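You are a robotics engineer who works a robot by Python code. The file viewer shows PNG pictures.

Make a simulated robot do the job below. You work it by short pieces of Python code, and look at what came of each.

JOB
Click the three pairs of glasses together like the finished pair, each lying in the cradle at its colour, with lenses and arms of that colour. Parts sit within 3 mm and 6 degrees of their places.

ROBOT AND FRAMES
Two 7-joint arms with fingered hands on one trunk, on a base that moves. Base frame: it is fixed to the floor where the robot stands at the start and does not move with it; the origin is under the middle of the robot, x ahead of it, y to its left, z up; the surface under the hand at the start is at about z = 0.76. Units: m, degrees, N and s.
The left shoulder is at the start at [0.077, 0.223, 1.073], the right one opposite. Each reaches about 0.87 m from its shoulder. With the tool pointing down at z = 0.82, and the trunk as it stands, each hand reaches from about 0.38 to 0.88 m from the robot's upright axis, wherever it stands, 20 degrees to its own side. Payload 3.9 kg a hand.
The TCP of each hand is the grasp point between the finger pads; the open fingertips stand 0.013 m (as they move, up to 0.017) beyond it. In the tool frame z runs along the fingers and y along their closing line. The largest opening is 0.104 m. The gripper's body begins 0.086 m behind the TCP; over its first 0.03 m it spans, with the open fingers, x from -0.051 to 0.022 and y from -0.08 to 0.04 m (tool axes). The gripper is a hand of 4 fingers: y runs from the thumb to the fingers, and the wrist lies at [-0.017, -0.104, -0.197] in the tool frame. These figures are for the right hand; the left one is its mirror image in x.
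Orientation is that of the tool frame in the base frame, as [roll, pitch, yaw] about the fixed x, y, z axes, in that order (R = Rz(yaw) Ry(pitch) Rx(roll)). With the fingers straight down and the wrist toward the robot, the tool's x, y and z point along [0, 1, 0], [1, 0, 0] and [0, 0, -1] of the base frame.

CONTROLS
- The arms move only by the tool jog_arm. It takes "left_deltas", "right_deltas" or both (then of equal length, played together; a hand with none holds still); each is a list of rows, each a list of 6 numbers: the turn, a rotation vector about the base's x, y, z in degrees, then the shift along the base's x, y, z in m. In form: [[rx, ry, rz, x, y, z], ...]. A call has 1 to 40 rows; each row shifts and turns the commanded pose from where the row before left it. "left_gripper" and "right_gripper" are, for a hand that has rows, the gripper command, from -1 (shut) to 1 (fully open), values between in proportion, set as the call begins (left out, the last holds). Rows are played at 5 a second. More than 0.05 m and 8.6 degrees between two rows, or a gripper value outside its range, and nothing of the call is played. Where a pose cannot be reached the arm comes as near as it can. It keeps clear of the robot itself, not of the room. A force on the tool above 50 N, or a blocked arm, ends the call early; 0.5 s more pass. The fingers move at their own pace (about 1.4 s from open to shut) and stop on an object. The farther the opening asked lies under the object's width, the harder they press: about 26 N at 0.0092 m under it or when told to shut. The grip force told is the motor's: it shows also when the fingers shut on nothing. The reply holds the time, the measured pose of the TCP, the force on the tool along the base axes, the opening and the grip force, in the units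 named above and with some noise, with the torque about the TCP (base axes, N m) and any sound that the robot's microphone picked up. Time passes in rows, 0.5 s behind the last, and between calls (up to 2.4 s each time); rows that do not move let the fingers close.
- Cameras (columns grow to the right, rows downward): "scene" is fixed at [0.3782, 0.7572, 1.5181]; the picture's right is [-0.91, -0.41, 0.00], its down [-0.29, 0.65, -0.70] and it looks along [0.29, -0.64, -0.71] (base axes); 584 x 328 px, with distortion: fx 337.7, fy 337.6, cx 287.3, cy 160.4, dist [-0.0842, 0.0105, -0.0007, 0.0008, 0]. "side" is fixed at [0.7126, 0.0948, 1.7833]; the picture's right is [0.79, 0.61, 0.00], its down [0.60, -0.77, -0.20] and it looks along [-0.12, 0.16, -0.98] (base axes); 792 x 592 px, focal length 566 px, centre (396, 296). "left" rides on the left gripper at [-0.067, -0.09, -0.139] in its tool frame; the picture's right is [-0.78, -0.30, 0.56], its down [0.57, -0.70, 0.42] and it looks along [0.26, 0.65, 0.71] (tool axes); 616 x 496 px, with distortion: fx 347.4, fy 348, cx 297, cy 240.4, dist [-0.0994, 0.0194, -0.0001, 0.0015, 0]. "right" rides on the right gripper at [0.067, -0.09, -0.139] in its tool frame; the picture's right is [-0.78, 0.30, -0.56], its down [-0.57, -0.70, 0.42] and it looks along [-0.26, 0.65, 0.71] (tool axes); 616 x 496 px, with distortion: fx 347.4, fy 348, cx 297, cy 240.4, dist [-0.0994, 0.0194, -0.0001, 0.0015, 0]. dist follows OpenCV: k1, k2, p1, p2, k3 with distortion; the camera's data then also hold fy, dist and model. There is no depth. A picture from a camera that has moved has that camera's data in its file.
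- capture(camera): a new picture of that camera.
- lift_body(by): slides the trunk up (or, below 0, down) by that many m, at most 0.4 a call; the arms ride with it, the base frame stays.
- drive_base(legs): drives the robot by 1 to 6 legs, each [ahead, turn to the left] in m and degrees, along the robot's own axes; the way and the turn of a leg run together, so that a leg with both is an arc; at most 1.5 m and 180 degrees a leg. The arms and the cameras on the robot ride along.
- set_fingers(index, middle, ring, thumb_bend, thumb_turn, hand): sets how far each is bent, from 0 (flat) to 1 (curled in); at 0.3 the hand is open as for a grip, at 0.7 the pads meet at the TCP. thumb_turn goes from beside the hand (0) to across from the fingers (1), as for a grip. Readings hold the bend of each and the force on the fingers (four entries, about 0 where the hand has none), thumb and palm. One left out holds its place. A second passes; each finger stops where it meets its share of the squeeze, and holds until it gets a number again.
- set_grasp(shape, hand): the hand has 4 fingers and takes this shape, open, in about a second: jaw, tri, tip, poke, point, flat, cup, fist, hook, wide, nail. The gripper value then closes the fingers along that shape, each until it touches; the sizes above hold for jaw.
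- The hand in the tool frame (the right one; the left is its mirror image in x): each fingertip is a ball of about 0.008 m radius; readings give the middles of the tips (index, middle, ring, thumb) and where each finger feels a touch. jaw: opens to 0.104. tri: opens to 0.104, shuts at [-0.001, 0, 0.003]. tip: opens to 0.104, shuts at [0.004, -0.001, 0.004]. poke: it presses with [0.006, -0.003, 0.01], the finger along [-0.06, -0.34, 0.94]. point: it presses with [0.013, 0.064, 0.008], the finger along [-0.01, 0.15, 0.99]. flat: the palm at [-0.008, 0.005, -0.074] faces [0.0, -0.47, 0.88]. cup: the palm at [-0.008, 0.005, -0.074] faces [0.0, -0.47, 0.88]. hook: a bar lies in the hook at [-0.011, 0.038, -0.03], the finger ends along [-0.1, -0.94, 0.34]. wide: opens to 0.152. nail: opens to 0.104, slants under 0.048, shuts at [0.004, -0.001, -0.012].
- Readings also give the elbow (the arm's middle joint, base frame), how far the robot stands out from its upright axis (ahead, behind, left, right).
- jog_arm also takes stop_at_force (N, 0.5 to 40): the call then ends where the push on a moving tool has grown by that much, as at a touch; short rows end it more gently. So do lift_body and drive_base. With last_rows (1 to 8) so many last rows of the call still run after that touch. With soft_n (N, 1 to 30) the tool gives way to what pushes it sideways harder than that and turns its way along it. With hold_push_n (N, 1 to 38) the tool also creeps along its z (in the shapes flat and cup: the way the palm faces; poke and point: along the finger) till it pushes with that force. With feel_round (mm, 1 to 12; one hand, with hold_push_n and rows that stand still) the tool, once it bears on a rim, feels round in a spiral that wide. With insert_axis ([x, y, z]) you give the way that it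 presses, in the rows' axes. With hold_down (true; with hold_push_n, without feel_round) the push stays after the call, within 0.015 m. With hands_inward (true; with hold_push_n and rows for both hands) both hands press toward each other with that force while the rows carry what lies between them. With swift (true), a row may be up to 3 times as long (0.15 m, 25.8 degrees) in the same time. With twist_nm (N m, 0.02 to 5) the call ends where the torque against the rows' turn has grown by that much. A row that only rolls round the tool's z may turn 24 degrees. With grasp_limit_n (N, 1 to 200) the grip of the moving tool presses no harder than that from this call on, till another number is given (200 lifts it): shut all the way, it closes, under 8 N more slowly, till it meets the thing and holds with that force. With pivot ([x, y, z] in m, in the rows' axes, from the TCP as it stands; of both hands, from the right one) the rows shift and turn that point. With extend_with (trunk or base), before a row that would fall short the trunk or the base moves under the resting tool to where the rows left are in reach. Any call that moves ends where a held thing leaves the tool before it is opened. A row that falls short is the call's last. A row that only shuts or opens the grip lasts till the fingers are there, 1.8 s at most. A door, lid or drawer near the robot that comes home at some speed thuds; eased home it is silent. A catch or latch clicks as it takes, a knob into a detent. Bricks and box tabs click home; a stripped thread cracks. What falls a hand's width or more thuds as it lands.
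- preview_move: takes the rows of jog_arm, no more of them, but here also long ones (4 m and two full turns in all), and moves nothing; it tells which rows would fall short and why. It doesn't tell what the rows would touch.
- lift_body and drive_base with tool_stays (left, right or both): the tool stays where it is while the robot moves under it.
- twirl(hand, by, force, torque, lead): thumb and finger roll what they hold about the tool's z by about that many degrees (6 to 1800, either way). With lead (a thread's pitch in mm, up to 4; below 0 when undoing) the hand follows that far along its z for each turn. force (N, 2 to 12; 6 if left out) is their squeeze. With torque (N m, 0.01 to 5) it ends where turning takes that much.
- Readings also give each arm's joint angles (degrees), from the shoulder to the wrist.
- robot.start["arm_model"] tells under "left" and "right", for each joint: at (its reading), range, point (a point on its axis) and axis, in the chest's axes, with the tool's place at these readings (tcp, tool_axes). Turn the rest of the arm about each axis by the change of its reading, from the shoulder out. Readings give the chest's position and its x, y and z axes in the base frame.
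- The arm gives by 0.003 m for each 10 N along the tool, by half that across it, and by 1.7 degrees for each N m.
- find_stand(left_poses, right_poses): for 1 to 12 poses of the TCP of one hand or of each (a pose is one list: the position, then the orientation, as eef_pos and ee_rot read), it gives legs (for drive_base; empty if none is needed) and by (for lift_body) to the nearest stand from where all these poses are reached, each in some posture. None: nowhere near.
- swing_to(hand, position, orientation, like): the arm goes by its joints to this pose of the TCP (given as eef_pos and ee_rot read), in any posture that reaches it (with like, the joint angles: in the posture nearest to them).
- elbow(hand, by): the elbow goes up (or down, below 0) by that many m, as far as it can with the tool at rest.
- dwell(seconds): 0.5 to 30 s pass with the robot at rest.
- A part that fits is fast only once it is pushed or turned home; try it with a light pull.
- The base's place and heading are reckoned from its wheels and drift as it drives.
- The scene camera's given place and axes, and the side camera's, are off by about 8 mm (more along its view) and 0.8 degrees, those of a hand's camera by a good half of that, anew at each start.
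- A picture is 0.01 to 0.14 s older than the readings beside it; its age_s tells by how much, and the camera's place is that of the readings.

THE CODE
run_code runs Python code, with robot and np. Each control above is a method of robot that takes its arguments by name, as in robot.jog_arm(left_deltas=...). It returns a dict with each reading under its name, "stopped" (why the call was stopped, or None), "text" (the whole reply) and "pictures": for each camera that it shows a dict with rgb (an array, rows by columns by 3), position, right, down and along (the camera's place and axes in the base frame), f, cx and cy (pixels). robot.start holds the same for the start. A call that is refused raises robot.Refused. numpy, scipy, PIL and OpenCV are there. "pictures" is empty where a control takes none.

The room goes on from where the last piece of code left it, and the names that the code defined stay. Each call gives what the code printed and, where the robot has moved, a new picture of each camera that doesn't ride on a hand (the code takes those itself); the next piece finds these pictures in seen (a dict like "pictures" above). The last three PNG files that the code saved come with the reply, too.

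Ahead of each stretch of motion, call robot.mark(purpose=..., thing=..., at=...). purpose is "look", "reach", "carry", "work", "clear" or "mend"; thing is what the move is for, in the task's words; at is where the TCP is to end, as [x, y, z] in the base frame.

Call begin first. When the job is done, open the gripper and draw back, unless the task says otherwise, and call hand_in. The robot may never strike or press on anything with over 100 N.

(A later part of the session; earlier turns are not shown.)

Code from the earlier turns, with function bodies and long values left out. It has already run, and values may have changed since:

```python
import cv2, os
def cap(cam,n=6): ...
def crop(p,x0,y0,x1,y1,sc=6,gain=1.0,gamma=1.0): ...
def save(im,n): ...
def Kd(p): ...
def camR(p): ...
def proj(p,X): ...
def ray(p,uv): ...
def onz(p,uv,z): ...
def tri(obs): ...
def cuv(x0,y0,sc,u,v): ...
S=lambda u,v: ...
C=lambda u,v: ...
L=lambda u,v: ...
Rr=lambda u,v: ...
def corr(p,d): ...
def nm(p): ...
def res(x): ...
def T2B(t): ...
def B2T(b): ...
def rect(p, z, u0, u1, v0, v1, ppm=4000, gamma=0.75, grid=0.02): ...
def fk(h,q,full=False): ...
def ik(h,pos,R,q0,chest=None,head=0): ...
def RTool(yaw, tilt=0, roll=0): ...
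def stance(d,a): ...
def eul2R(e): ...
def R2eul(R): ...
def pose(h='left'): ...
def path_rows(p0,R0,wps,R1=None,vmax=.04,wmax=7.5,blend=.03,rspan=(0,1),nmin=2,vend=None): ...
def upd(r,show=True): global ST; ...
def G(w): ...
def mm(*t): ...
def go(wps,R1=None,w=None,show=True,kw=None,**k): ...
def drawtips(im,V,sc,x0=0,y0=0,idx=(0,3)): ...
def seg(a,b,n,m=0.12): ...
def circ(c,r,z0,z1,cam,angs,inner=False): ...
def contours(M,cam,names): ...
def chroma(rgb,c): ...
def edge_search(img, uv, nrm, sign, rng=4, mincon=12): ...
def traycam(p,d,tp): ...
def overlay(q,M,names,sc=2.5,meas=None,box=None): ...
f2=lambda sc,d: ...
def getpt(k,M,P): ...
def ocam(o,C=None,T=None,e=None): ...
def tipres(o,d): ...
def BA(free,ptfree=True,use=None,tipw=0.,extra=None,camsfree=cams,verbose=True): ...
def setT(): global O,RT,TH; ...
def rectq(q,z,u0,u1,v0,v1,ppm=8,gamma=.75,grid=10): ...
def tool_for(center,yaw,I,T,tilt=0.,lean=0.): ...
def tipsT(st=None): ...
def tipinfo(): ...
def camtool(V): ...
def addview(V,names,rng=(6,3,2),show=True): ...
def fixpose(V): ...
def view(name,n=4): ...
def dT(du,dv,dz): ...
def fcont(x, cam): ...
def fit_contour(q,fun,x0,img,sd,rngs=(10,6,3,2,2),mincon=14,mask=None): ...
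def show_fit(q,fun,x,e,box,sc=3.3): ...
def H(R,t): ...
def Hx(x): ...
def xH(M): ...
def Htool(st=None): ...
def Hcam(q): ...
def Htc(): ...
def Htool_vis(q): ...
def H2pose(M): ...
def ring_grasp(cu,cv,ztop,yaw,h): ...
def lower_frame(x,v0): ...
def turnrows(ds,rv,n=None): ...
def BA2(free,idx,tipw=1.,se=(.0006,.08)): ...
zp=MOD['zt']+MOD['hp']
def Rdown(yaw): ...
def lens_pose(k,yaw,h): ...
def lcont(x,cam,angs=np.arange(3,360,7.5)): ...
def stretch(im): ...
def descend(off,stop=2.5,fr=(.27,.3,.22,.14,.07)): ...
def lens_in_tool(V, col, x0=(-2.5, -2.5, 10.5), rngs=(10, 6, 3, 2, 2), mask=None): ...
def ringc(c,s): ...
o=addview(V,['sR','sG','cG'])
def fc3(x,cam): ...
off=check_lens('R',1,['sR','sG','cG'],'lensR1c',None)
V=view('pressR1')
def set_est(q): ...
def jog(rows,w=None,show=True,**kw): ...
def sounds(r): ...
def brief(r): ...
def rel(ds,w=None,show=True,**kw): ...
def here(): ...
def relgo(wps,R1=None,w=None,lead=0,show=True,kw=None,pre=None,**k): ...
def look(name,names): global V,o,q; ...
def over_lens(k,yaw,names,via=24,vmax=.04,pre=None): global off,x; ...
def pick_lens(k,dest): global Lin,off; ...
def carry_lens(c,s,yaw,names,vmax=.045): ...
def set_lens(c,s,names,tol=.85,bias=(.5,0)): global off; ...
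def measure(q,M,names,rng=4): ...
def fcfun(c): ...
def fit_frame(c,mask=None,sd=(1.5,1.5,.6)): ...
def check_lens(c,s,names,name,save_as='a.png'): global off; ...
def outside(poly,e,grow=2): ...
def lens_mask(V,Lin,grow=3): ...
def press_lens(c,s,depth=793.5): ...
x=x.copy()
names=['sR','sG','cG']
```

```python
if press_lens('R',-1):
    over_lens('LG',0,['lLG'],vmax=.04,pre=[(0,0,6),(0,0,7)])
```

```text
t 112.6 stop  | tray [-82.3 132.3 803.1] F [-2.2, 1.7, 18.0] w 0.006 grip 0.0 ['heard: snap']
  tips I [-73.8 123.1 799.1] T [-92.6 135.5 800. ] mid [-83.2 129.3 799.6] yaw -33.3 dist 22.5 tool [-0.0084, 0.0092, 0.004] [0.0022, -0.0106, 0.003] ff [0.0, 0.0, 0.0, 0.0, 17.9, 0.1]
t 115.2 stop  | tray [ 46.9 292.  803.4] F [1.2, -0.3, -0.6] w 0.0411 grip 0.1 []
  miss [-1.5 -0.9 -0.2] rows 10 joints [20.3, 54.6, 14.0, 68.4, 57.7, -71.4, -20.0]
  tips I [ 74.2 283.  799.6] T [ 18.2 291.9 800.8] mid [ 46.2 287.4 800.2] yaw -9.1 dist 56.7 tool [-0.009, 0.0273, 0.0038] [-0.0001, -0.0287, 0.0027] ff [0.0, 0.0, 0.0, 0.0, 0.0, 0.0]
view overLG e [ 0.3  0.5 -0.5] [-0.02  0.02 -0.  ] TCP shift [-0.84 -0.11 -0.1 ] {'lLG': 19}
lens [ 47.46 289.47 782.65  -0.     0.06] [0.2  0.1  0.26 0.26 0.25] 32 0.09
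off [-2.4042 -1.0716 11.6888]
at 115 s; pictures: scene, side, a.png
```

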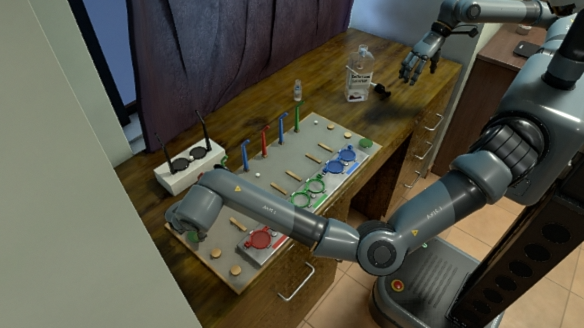

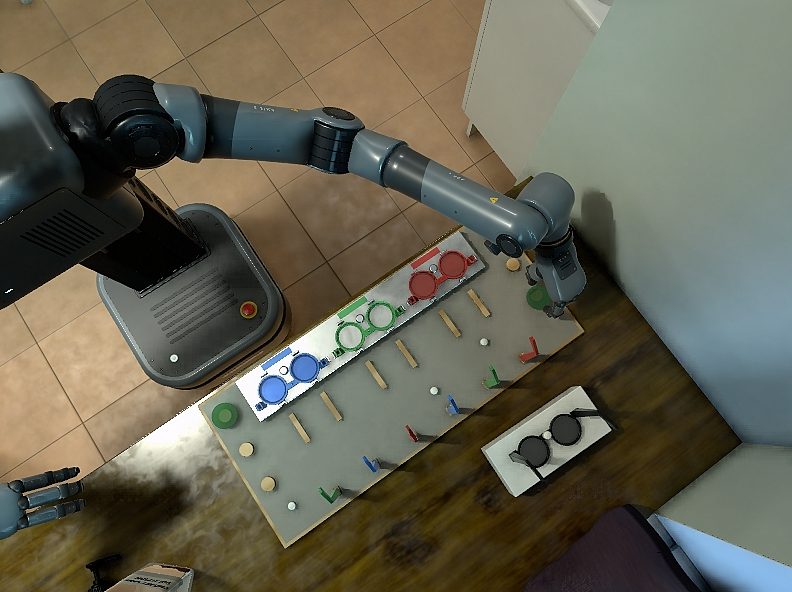

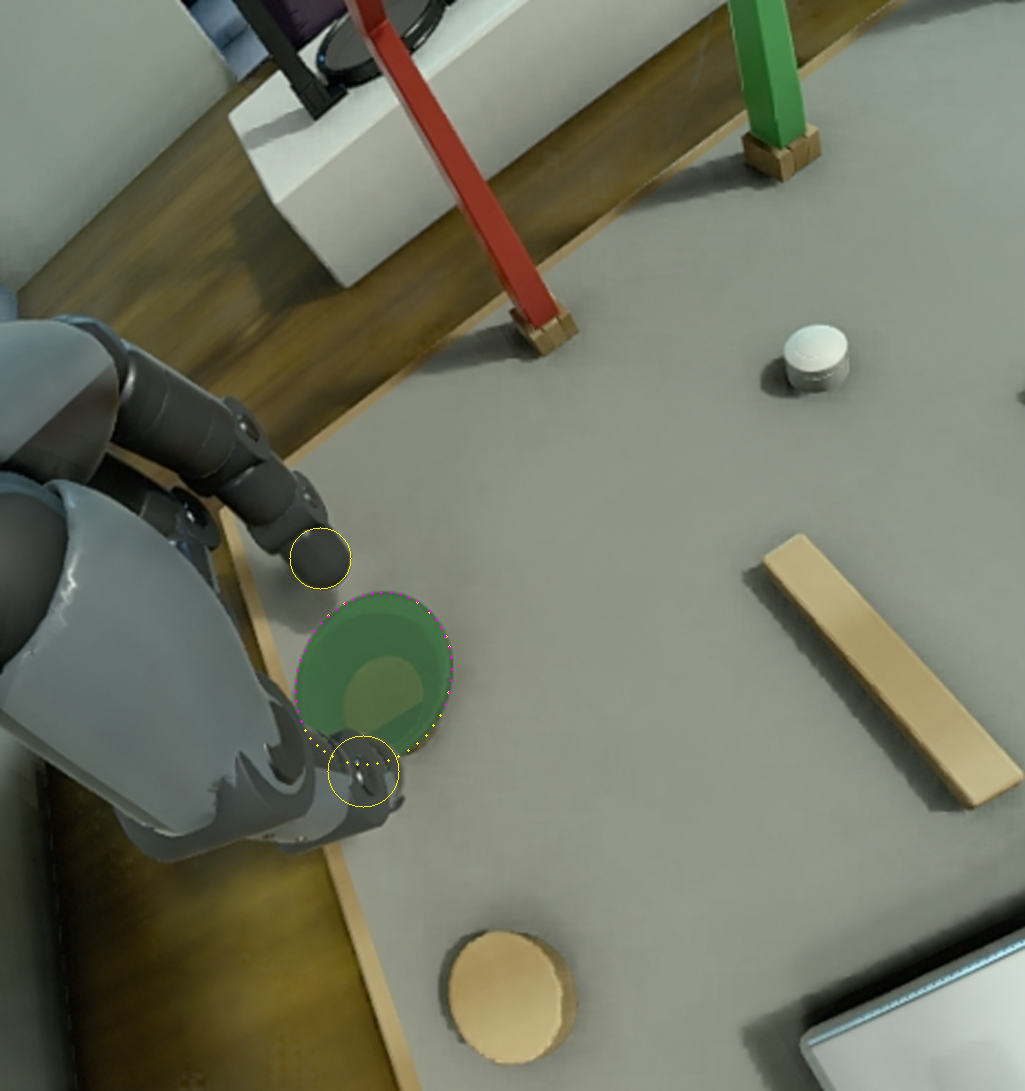

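```python
VLG=V; OLG=o
x=x.copy(); x[0]-=0.8; x[2]-=.3
if pick_lens('LG',ringc('G',1)):
    os.replace('a.png','b.png')
    carry_lens('G',1,-10,['sG','sB','cB'])
```

```text
t 116.7 stop  | tray [ 48.7 294.  791.7] F [0.3, 0.0, -0.6] w 0.0411 grip 0.1 []
  tips I [ 76.  285.  787.9] T [ 20.  293.9 789.1] mid [ 48.  289.4 788.5] yaw -9.1 dist 56.7 tool [-0.009, 0.0273, 0.0038] [-0.0001, -0.0287, 0.0027] ff [0.0, 0.0, 0.0, 0.0, 0.0, 0.1]
t 118.2 stop  | tray [ 48.7 294.2 793.2] F [-0.1, -0.1, 2.2] w 0.0277 grip 9.6 []
  tips I [ 67.2 285.2 788.5] T [ 27.5 293.5 791.6] mid [ 47.4 289.4 790. ] yaw -11.9 dist 40.7 tool [-0.009, 0.0185, 0.0048] [-0.0007, -0.0212, 0.0016] ff [5.3, 0.0, 0.0, 0.1, 5.1, 0.0]
[[-0.0052, 0.0194, 0.0125], None, None, [-0.0015, -0.0232, 0.0137]]
t 119.8 stop  | tray [ 49.5 293.6 826.1] F [-0.1, 0.4, -0.3] w 0.0271 grip 10.6 []
  tips I [ 67.9 284.6 821.4] T [ 28.3 292.9 824.5] mid [ 48.1 288.7 823. ] yaw -11.9 dist 40.7 tool [-0.009, 0.0185, 0.0048] [-0.0007, -0.0212, 0.0016] ff [6.8, 0.0, 0.0, 0.1, 6.5, 0.1]
[[-0.0051, 0.02, 0.0118], None, None, [-0.0032, -0.0235, 0.012]]
Lin [-3.5183 -2.6272 10.4929] [0.1356 0.4311] 27 0.05
t 122.2 stop  | tray [-83.5  36.  815.8] F [-0.4, -0.8, -0.4] w 0.0268 grip 9.8 []
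  miss [ 1.4 -0.1  0.9] rows 10 joints [-14.2, 39.2, 15.7, 135.1, 45.0, -81.8, 6.3]
  tips I [-66.7  24.  811.2] T [-104.5   38.9  814. ] mid [-85.6  31.5 812.6] yaw -21.4 dist 40.7 tool [-0.009, 0.0185, 0.0048] [-0.0007, -0.0212, 0.0016] ff [6.5, 0.0, 0.0, 0.0, 6.3, 0.1]
view lensG1 e [0.6 0.4 0.6] [-0.16 -0.04  0.39] TCP shift [-0.32  0.48 -0.92] {'sG': 24, 'cB': 13}
frame G [-88.25   0.18  -0.74] [0.05 0.05 0.09] 71 0.29
off [ 0.9018  0.3483 11.9519]
at 122 s; pictures: scene, side, b.png, a.png
```

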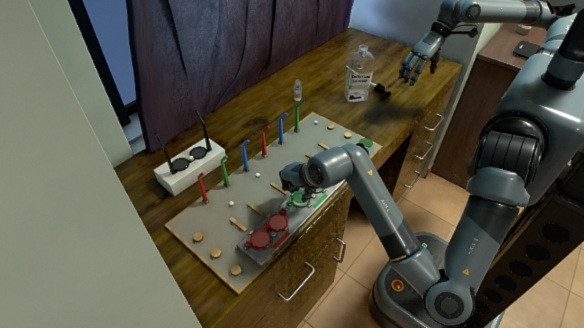

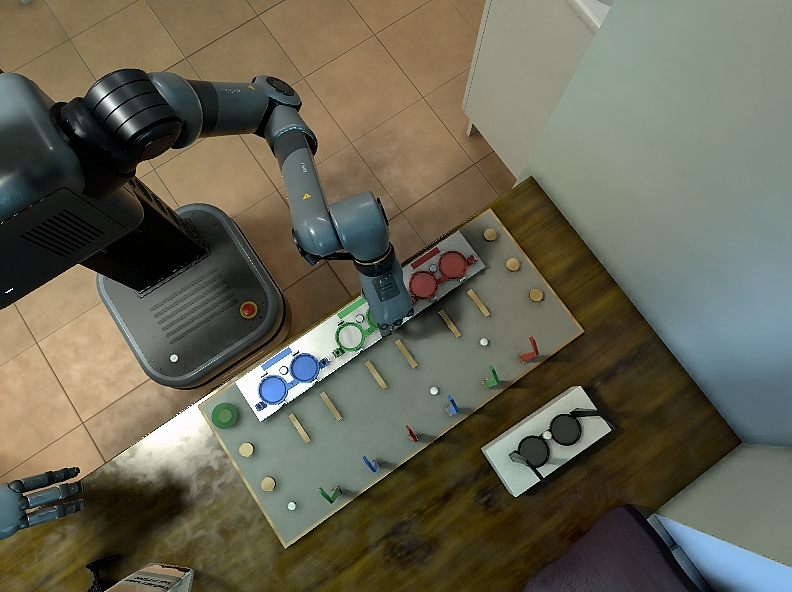

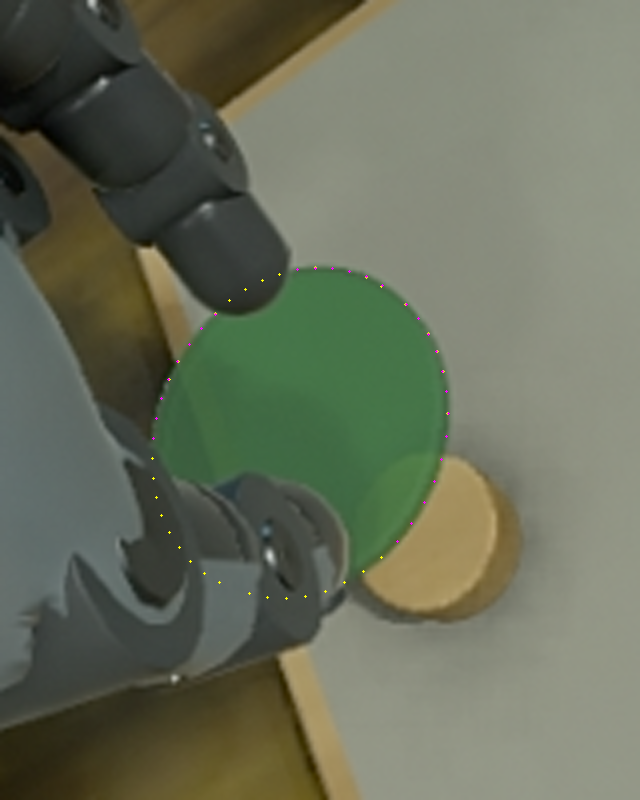

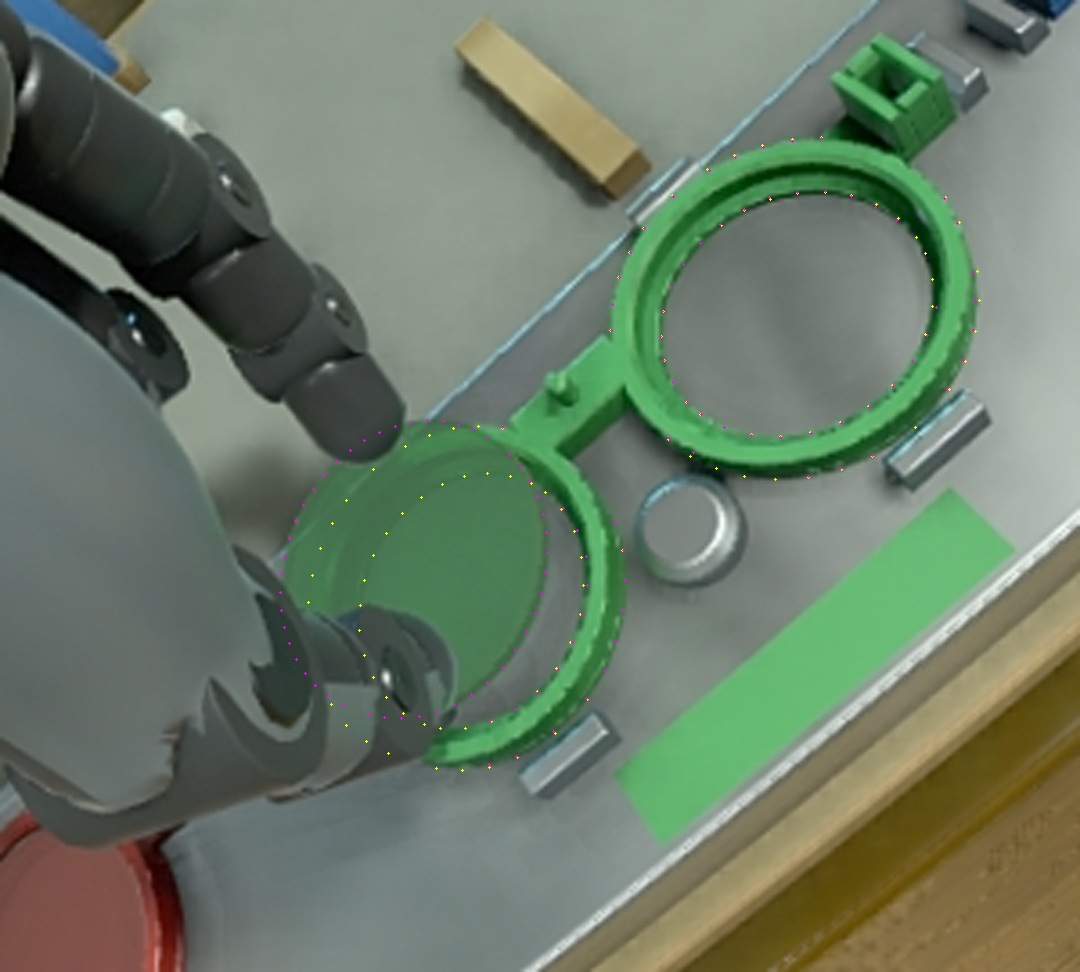

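```python
def set_lens(c,s,names,tol=1.0,bias=(.3,0)):
    global off
    r=descend(off-[-bias[0],-bias[1],1.5],stop=3); tipinfo()
    check_lens(c,s,names,'set%s%d'%(c,s))
    if not(np.hypot(off[0],off[1])<tol and off[2]<3.2):
        rel([(-off[0],-off[1],0),(0,0,-max(0,off[2]-1.8))],stop_at_force=4); check_lens(c,s,names,'set%s%d'%(c,s))
    if np.hypot(off[0],off[1])<tol and off[2]<3.2:
        r=rel([(0,0,0),(0,0,0),(0,0,2.5),(0,0,2.5)],w=.034); tipinfo()
        look('rel%s%d'%(c,s),names); save(crop(V,230,170,430,400,5,gamma=.7),'b.png'); return True
    print('NOT RELEASED'); return False
set_lens('G',1,['sG','cG'])
```

```text
t 123.6 stop  | tray [-83.7  36.6 804. ] F [-0.1, 0.4, -0.2] w 0.0268 grip 9.4 []
  tips I [-66.2  26.3 800.1] T [-104.1   39.9  801.1] mid [-85.1  33.1 800.6] yaw -19.6 dist 40.2 tool [-0.0072, 0.0189, 0.0041] [-0.0002, -0.0207, 0.0027] ff [6.2, 0.0, 0.0, 0.1, 6.5, 0.0]
view setG1 e [-0.2 -0.8  0.1] [-0.13  0.25  0.47] TCP shift [ 0.11 -0.53 -0.04] {'sG': 24, 'cG': 46}
frame G [-88.01   0.11  -0.65] [0.05 0.05 0.09] 63 0.24
off [ 0.9246 -0.0292  1.0474]
t 125.2 stop  | tray [-84.6  37.  810.2] F [0.1, 0.8, 0.3] w 0.0329 grip 0.1 []
  tips I [-63.   24.1 806.6] T [-110.    41.2  807.3] mid [-86.5  32.7 807. ] yaw -20.0 dist 49.9 tool [-0.0091, 0.0234, 0.0039] [-0.0001, -0.0257, 0.0026] ff [0.0, 0.0, 0.0, 0.0, 0.0, 0.0]
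view relG1 e [ 0.3  0.6 -0.5] [ 0.26 -0.15 -0.16] TCP shift [-0.08 -0.16  0.35] {'sG': 24, 'cG': 37}
at 125 s; pictures: scene, side, a.png, b.png
```

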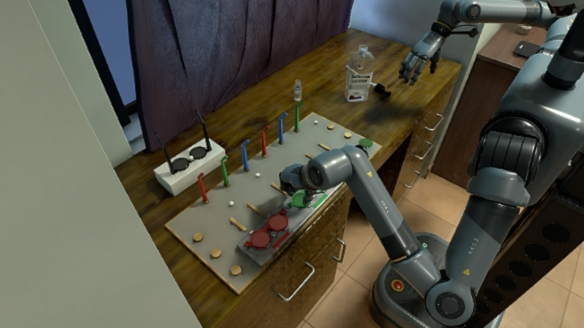

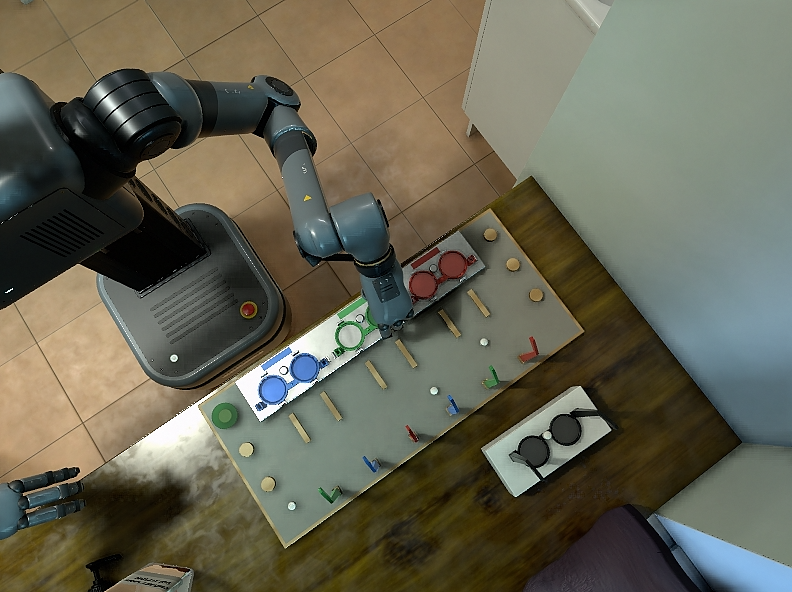

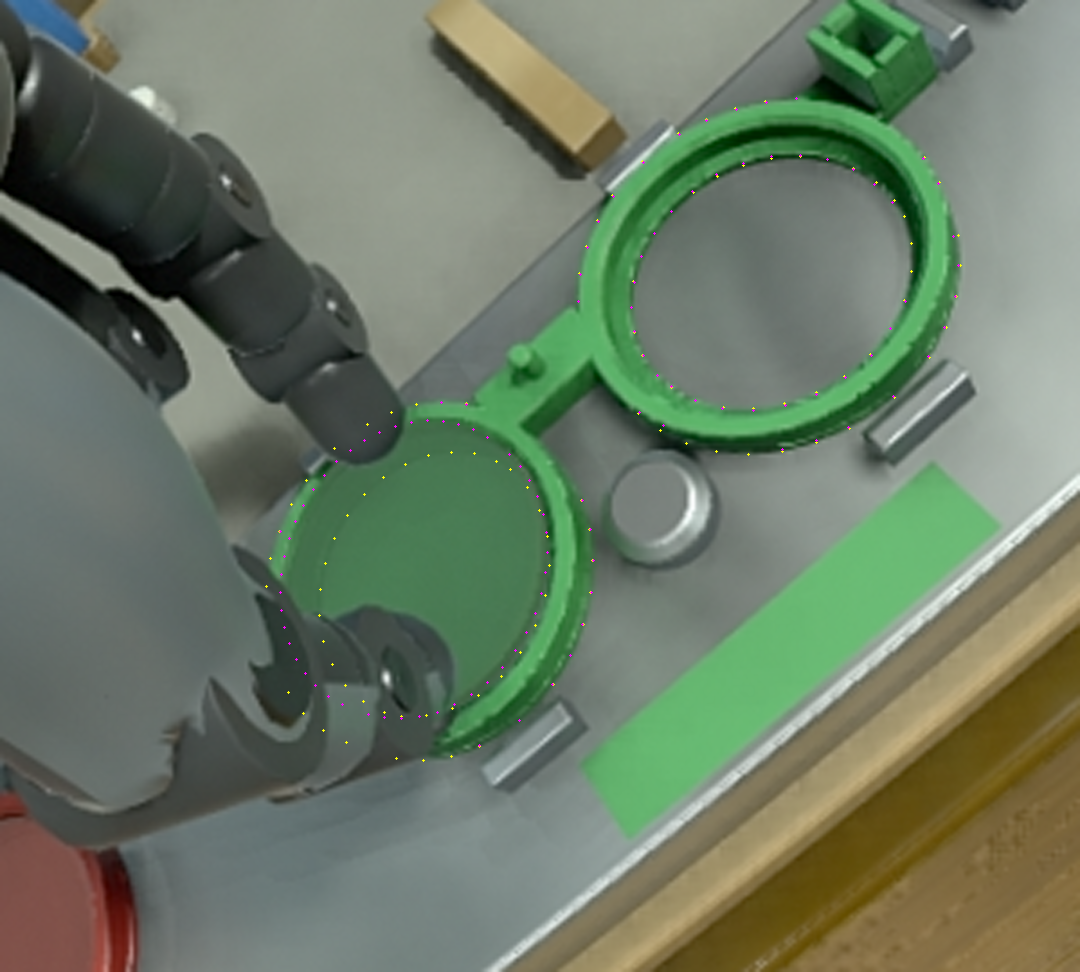

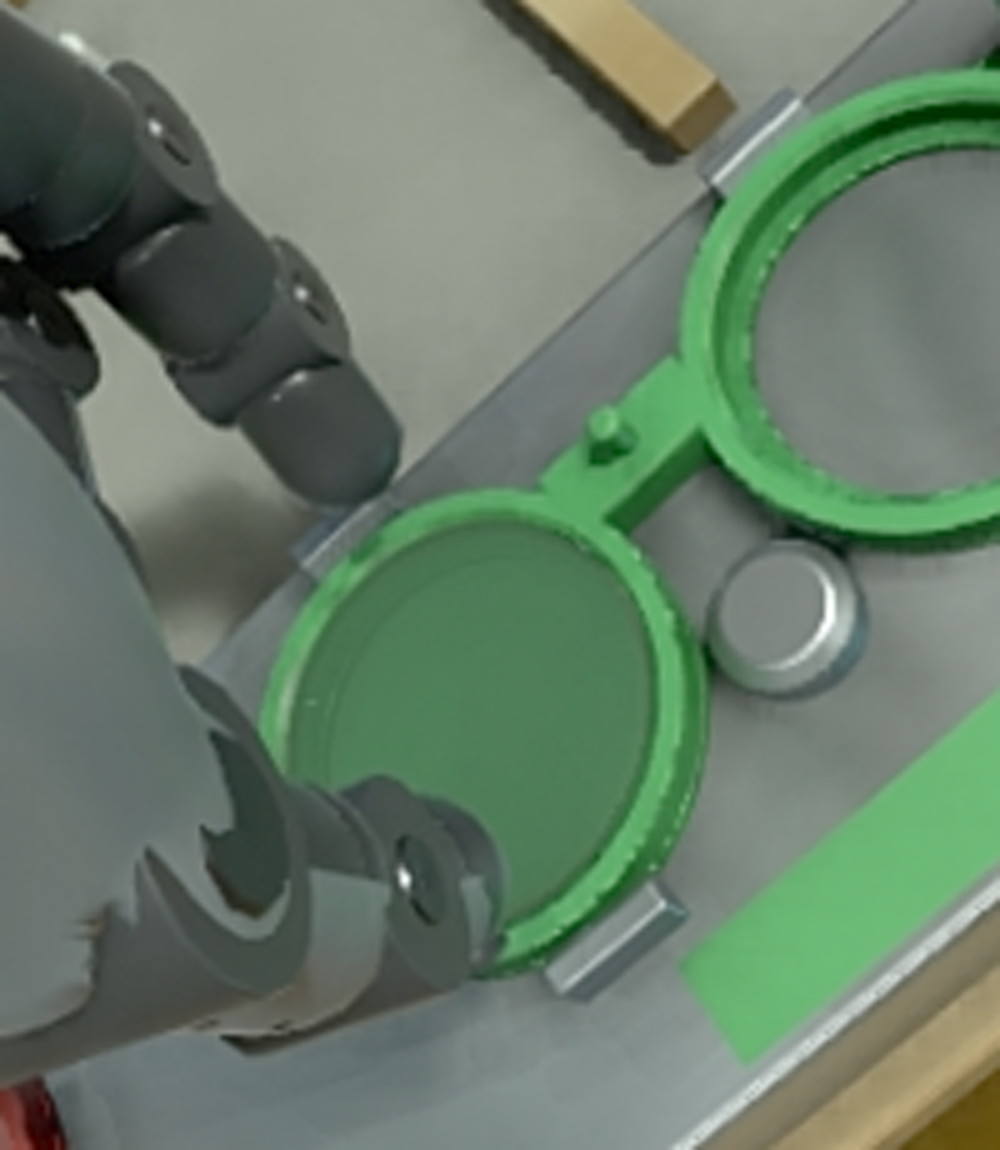

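```python
ok=press_lens('G',1)
tg,R1=lens_pose('RG',-20,12); p,R=here(); p=p+dT(0,0,13); zz=zp/1000+.046
rows=[[0,0,0,0,0,.006],[0,0,0,0,0,.007]]+path_rows(p,R,[np.r_[p[:2],zz],np.r_[tg[:2],zz-.004],tg],R1,blend=.02)
print(robot.preview_move(left_deltas=rows)['text'][:400])
```

```text
t 127.7 stop  | tray [-83.   36.6 803.5] F [-6.9, 3.2, 20.7] w 0.0067 grip 8.8 ['heard: snap']
  tips I [-83.1  29.4 802.6] T [-92.9  39.8 801.4] mid [-88.   34.6 802. ] yaw -46.7 dist 14.3 tool [-0.0071, 0.0011, 0.0009] [0.0015, -0.0103, 0.002] ff [0.0, 0.0, 0.0, 0.1, 21.6, 0.1]
every row is in reach
left fingertips at the last pose, as now bent (base frame): [[0.486, -0.099, 0.802], [0.493, -0.082, 0.859], [0.502, -0.065, 0.866], [0.482, -0.086, 0.801]]
at 128 s; pictures: scene, side
```

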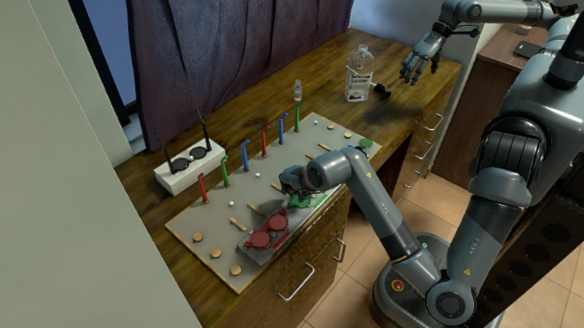

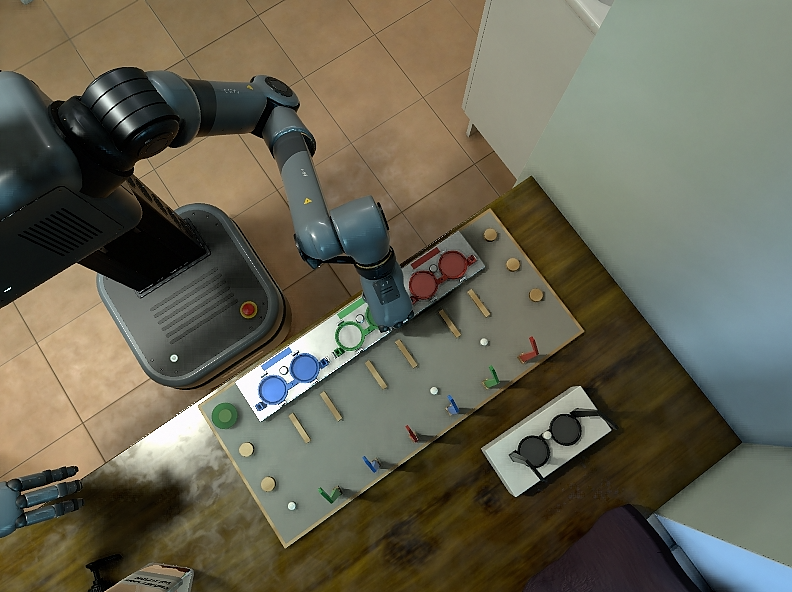

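```python
over_lens('RG',-20,['lRG','sB'],vmax=.045,pre=[(0,0,6),(0,0,7)])
```

```text
t 130.7 stop  | tray [ -96.2 -287.9  802.9] F [0.4, 0.2, -1.0] w 0.0393 grip 0.2 []
  miss [ 0.6 -0.7 -0.7] rows 13 joints [10.0, 23.5, -41.5, 136.1, 5.3, -93.6, 33.8]
  tips I [ -73.4 -305.7  798.5] T [-122.9 -276.8  799.8] mid [ -98.1 -291.2  799.2] yaw -30.3 dist 57.3 tool [-0.0088, 0.0275, 0.0046] [0.0012, -0.0289, 0.0028] ff [0.0, 0.0, 0.1, 0.1, 0.0, 0.0]
view overRG e [ 0.5  0.8 -0.4] [-0.04  0.03  0.04] TCP shift [-1.    0.34 -0.36] {'lRG': 18, 'sB': 5}
lens [ -98.85 -290.07  782.67    0.07    0.1 ] [0.18 0.07 0.25 0.22 0.26] 37 0.07
off [-0.3923 -0.3707 10.8609]
at 131 s; pictures: scene, side, a.png
```

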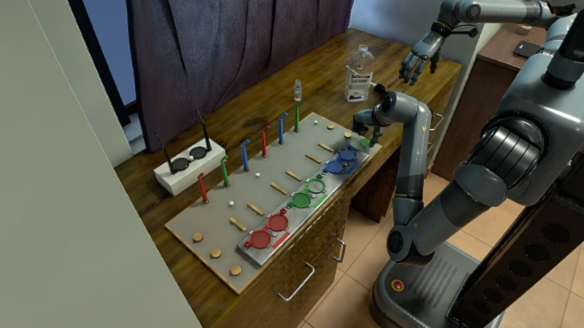

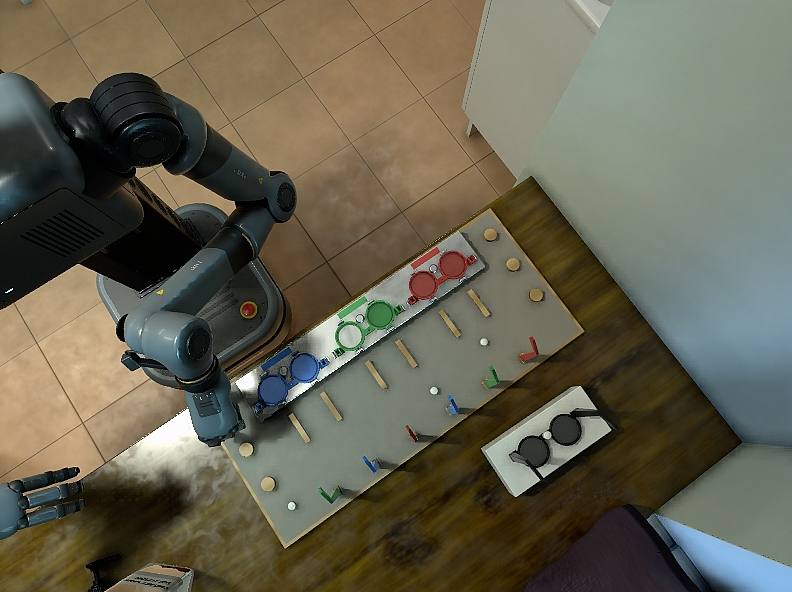

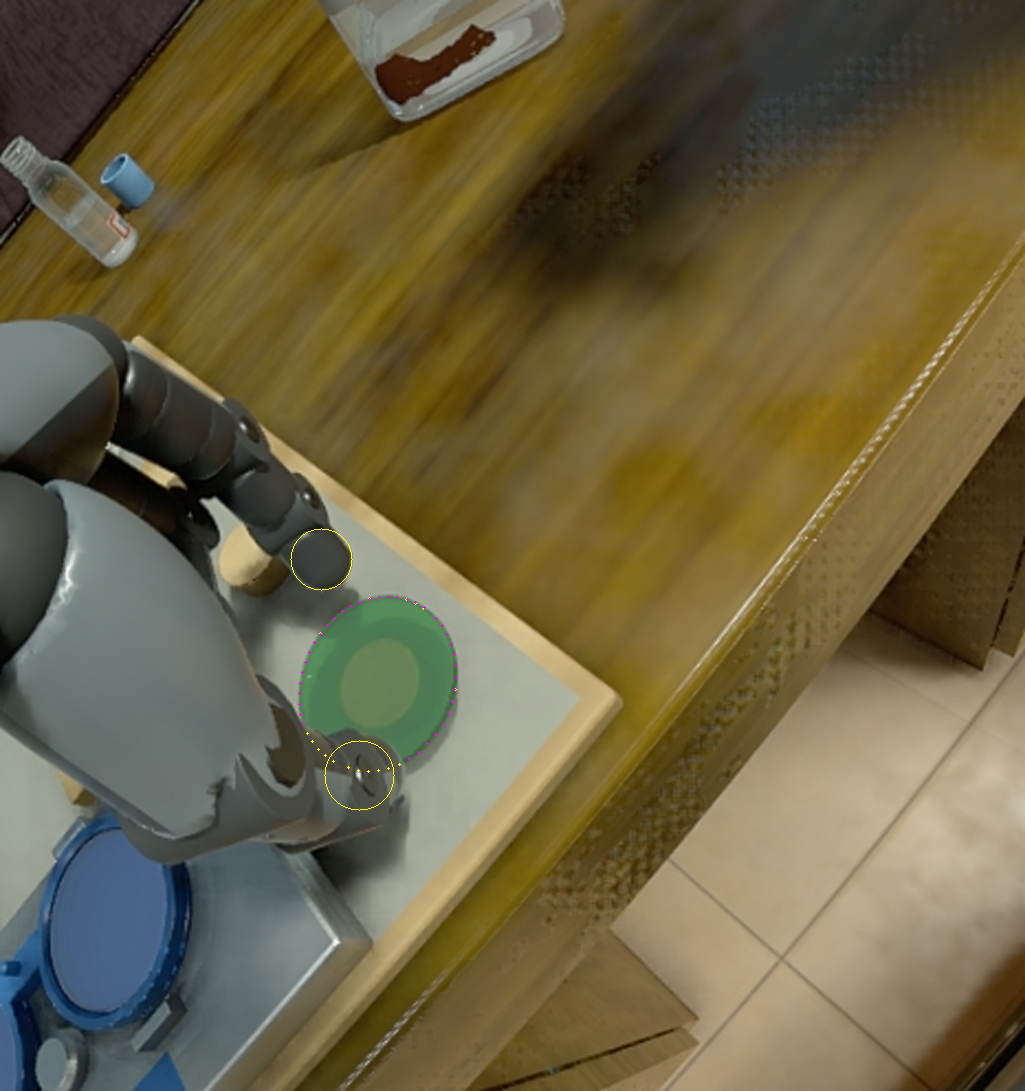

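```python
x=x.copy(); x[0]-=0.6; x[2]-=.3
if pick_lens('RG',ringc('G',-1)):
    os.replace('a.png','b.png')
    carry_lens('G',-1,-15,['sG','sB','cB'])
```

```text
t 131.9 stop  | tray [ -96.  -288.5  792.5] F [0.2, -0.2, -0.4] w 0.0393 grip 0.0 []
  tips I [ -73.2 -306.3  788.2] T [-122.7 -277.3  789.4] mid [ -98.  -291.8  788.8] yaw -30.4 dist 57.3 tool [-0.0088, 0.0275, 0.0046] [0.0012, -0.0289, 0.0028] ff [0.1, 0.1, 0.0, 0.0, 0.1, 0.1]
t 133.0 stop  | tray [ -97.7 -288.8  794.4] F [0.8, -0.8, 4.8] w 0.0273 grip 8.6 []
  tips I [ -83.  -303.9  791. ] T [-118.7 -281.   791.6] mid [-100.8 -292.5  791.3] yaw -32.7 dist 42.4 tool [-0.0091, 0.019, 0.0036] [0.0, -0.0224, 0.0026] ff [5.1, 0.0, 0.0, 0.1, 4.4, 0.0]
[[-0.006, 0.0204, 0.012], None, None, [0.0001, -0.0213, 0.0107]]
t 134.6 stop  | tray [ -96.1 -286.3  826.2] F [-0.6, 0.8, -0.3] w 0.0254 grip 9.9 []
  tips I [ -81.  -300.6  822.1] T [-116.3 -278.   822.8] mid [ -98.6 -289.3  822.4] yaw -32.7 dist 42.0 tool [-0.0082, 0.0191, 0.0043] [0.0008, -0.0219, 0.0032] ff [7.0, 0.0, 0.0, 0.1, 7.5, 0.0]
[[-0.0039, 0.0197, 0.012], None, None, [0.0, -0.0236, 0.0121]]
Lin [-1.6491 -3.2334 10.5139] [-0.5113  0.5317] 28 0.08
t 136.7 stop  | tray [-83.5 -31.3 812.2] F [0.1, -0.7, 0.4] w 0.0253 grip 9.9 []
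  miss [ 1.4  0.8 -2.7] rows 8 joints [-6.3, 21.4, 7.9, 138.3, 30.7, -93.7, -1.6]
  tips I [-67.9 -44.3 808.1] T [-104.4  -24.9  808.9] mid [-86.2 -34.6 808.5] yaw -28.0 dist 41.4 tool [-0.0086, 0.0184, 0.0042] [0.0008, -0.0219, 0.0032] ff [6.8, 0.0, 0.0, 0.0, 7.0, 0.0]
view lensG-1 e [-1.1 -0.7  0.8] [-0.12  0.28  0.13] TCP shift [ 0.79  0.01 -0.23] {'sG': 24, 'sB': 22, 'cB': 18}
frame G [-89.57   0.22   0.53] [0.07 0.07 0.13] 30 0.23
off [3.0138 0.742  9.0404]
at 137 s; pictures: scene, side, b.png, a.png
```

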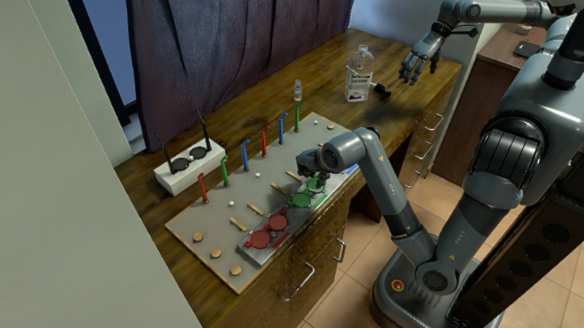

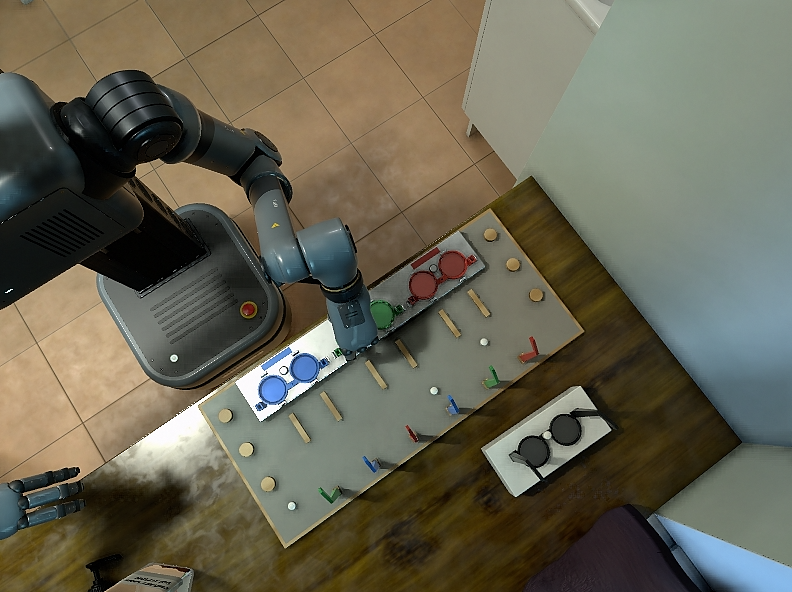

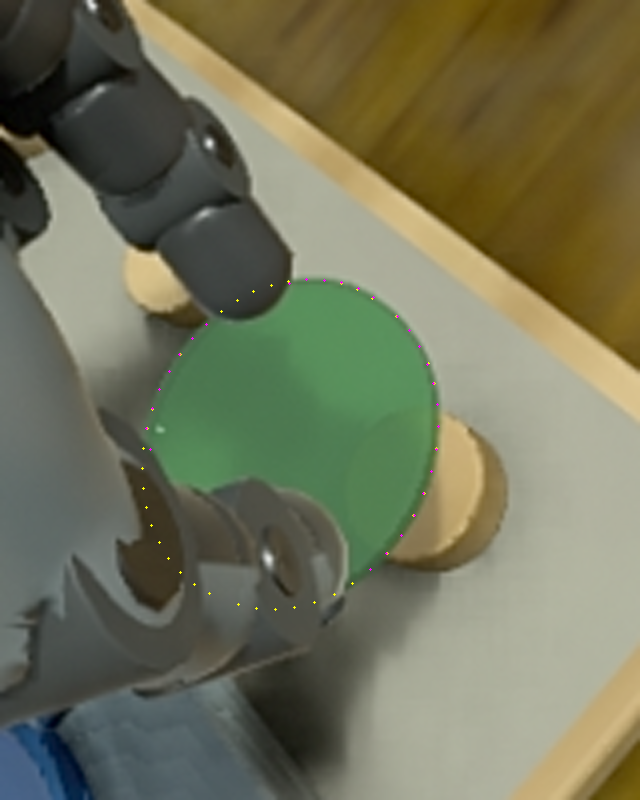

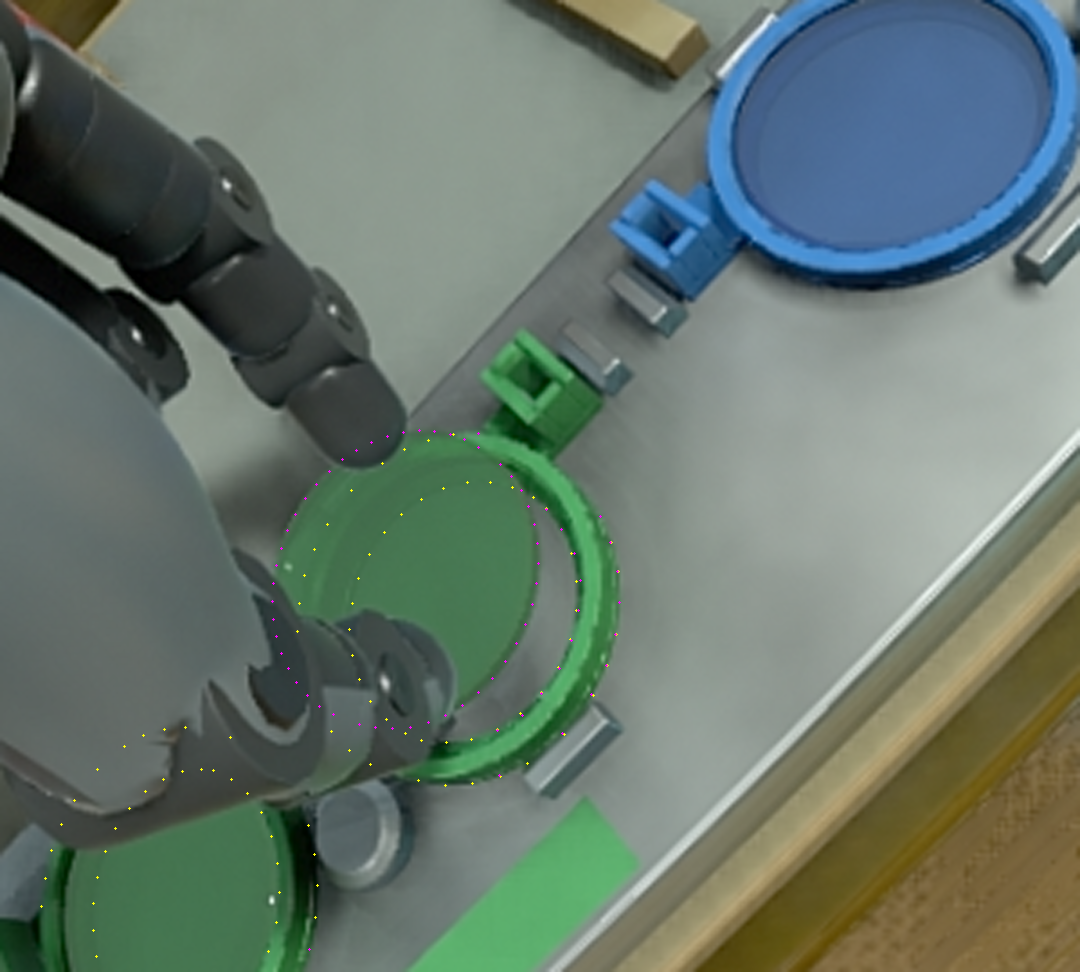

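```python
off=off-np.array([.8,-.3,-1.0])
set_lens('G',-1,['sG','sB','cB'],bias=(0,0))
```

```text
t 137.8 stop  | tray [-86.1 -32.3 806.7] F [0.6, -0.2, -0.2] w 0.0253 grip 10.4 []
  tips I [-70.5 -45.3 802.5] T [-107.1  -25.9  803.4] mid [-88.8 -35.6 803. ] yaw -28.0 dist 41.4 tool [-0.0086, 0.0184, 0.0042] [0.0008, -0.0219, 0.0032] ff [6.7, 0.1, 0.0, 0.1, 7.0, 0.0]
view setG-1 e [-0.1 -0.3  0.1] [-0.11  0.34  0.05] TCP shift [-0.44 -0.62 -0.52] {'sG': 24, 'sB': 24, 'cB': 20}
frame G [-89.5    0.24   0.71] [0.07 0.09 0.14] 21 0.08
off [-1.0166 -0.9158  3.2485]
t 138.5 stop  | tray [-85.1 -31.6 804.5] F [-0.6, 0.3, 0.2] w 0.0253 grip 10.4 []
view setG-1 e [-0.8 -0.5 -0.3] [-0.06  0.31  0.03] TCP shift [-0.13 -0.38  0.25] {'sG': 24, 'sB': 24, 'cB': 19}
frame G [-89.5    0.18   0.78] [0.08 0.09 0.15] 18 0.1
off [0.2809 0.1166 1.8195]
t 140.2 stop  | tray [-86.1 -32.9 810.5] F [0.3, -0.6, 0.2] w 0.0356 grip 0.1 []
  tips I [-64.3 -47.5 807. ] T [-111.   -26.1  807.6] mid [-87.6 -36.8 807.3] yaw -24.5 dist 51.4 tool [-0.0085, 0.0248, 0.0035] [0.0001, -0.0259, 0.0028] ff [0.0, 0.0, 0.1, 0.0, 0.1, 0.0]
view relG-1 e [-0.7 -0.2  0.8] [-0.11  0.26  0.03] TCP shift [ 0.4   0.14 -0.59] {'sG': 24, 'sB': 24, 'cB': 19}
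at 140 s; pictures: scene, side, a.png, b.png
```

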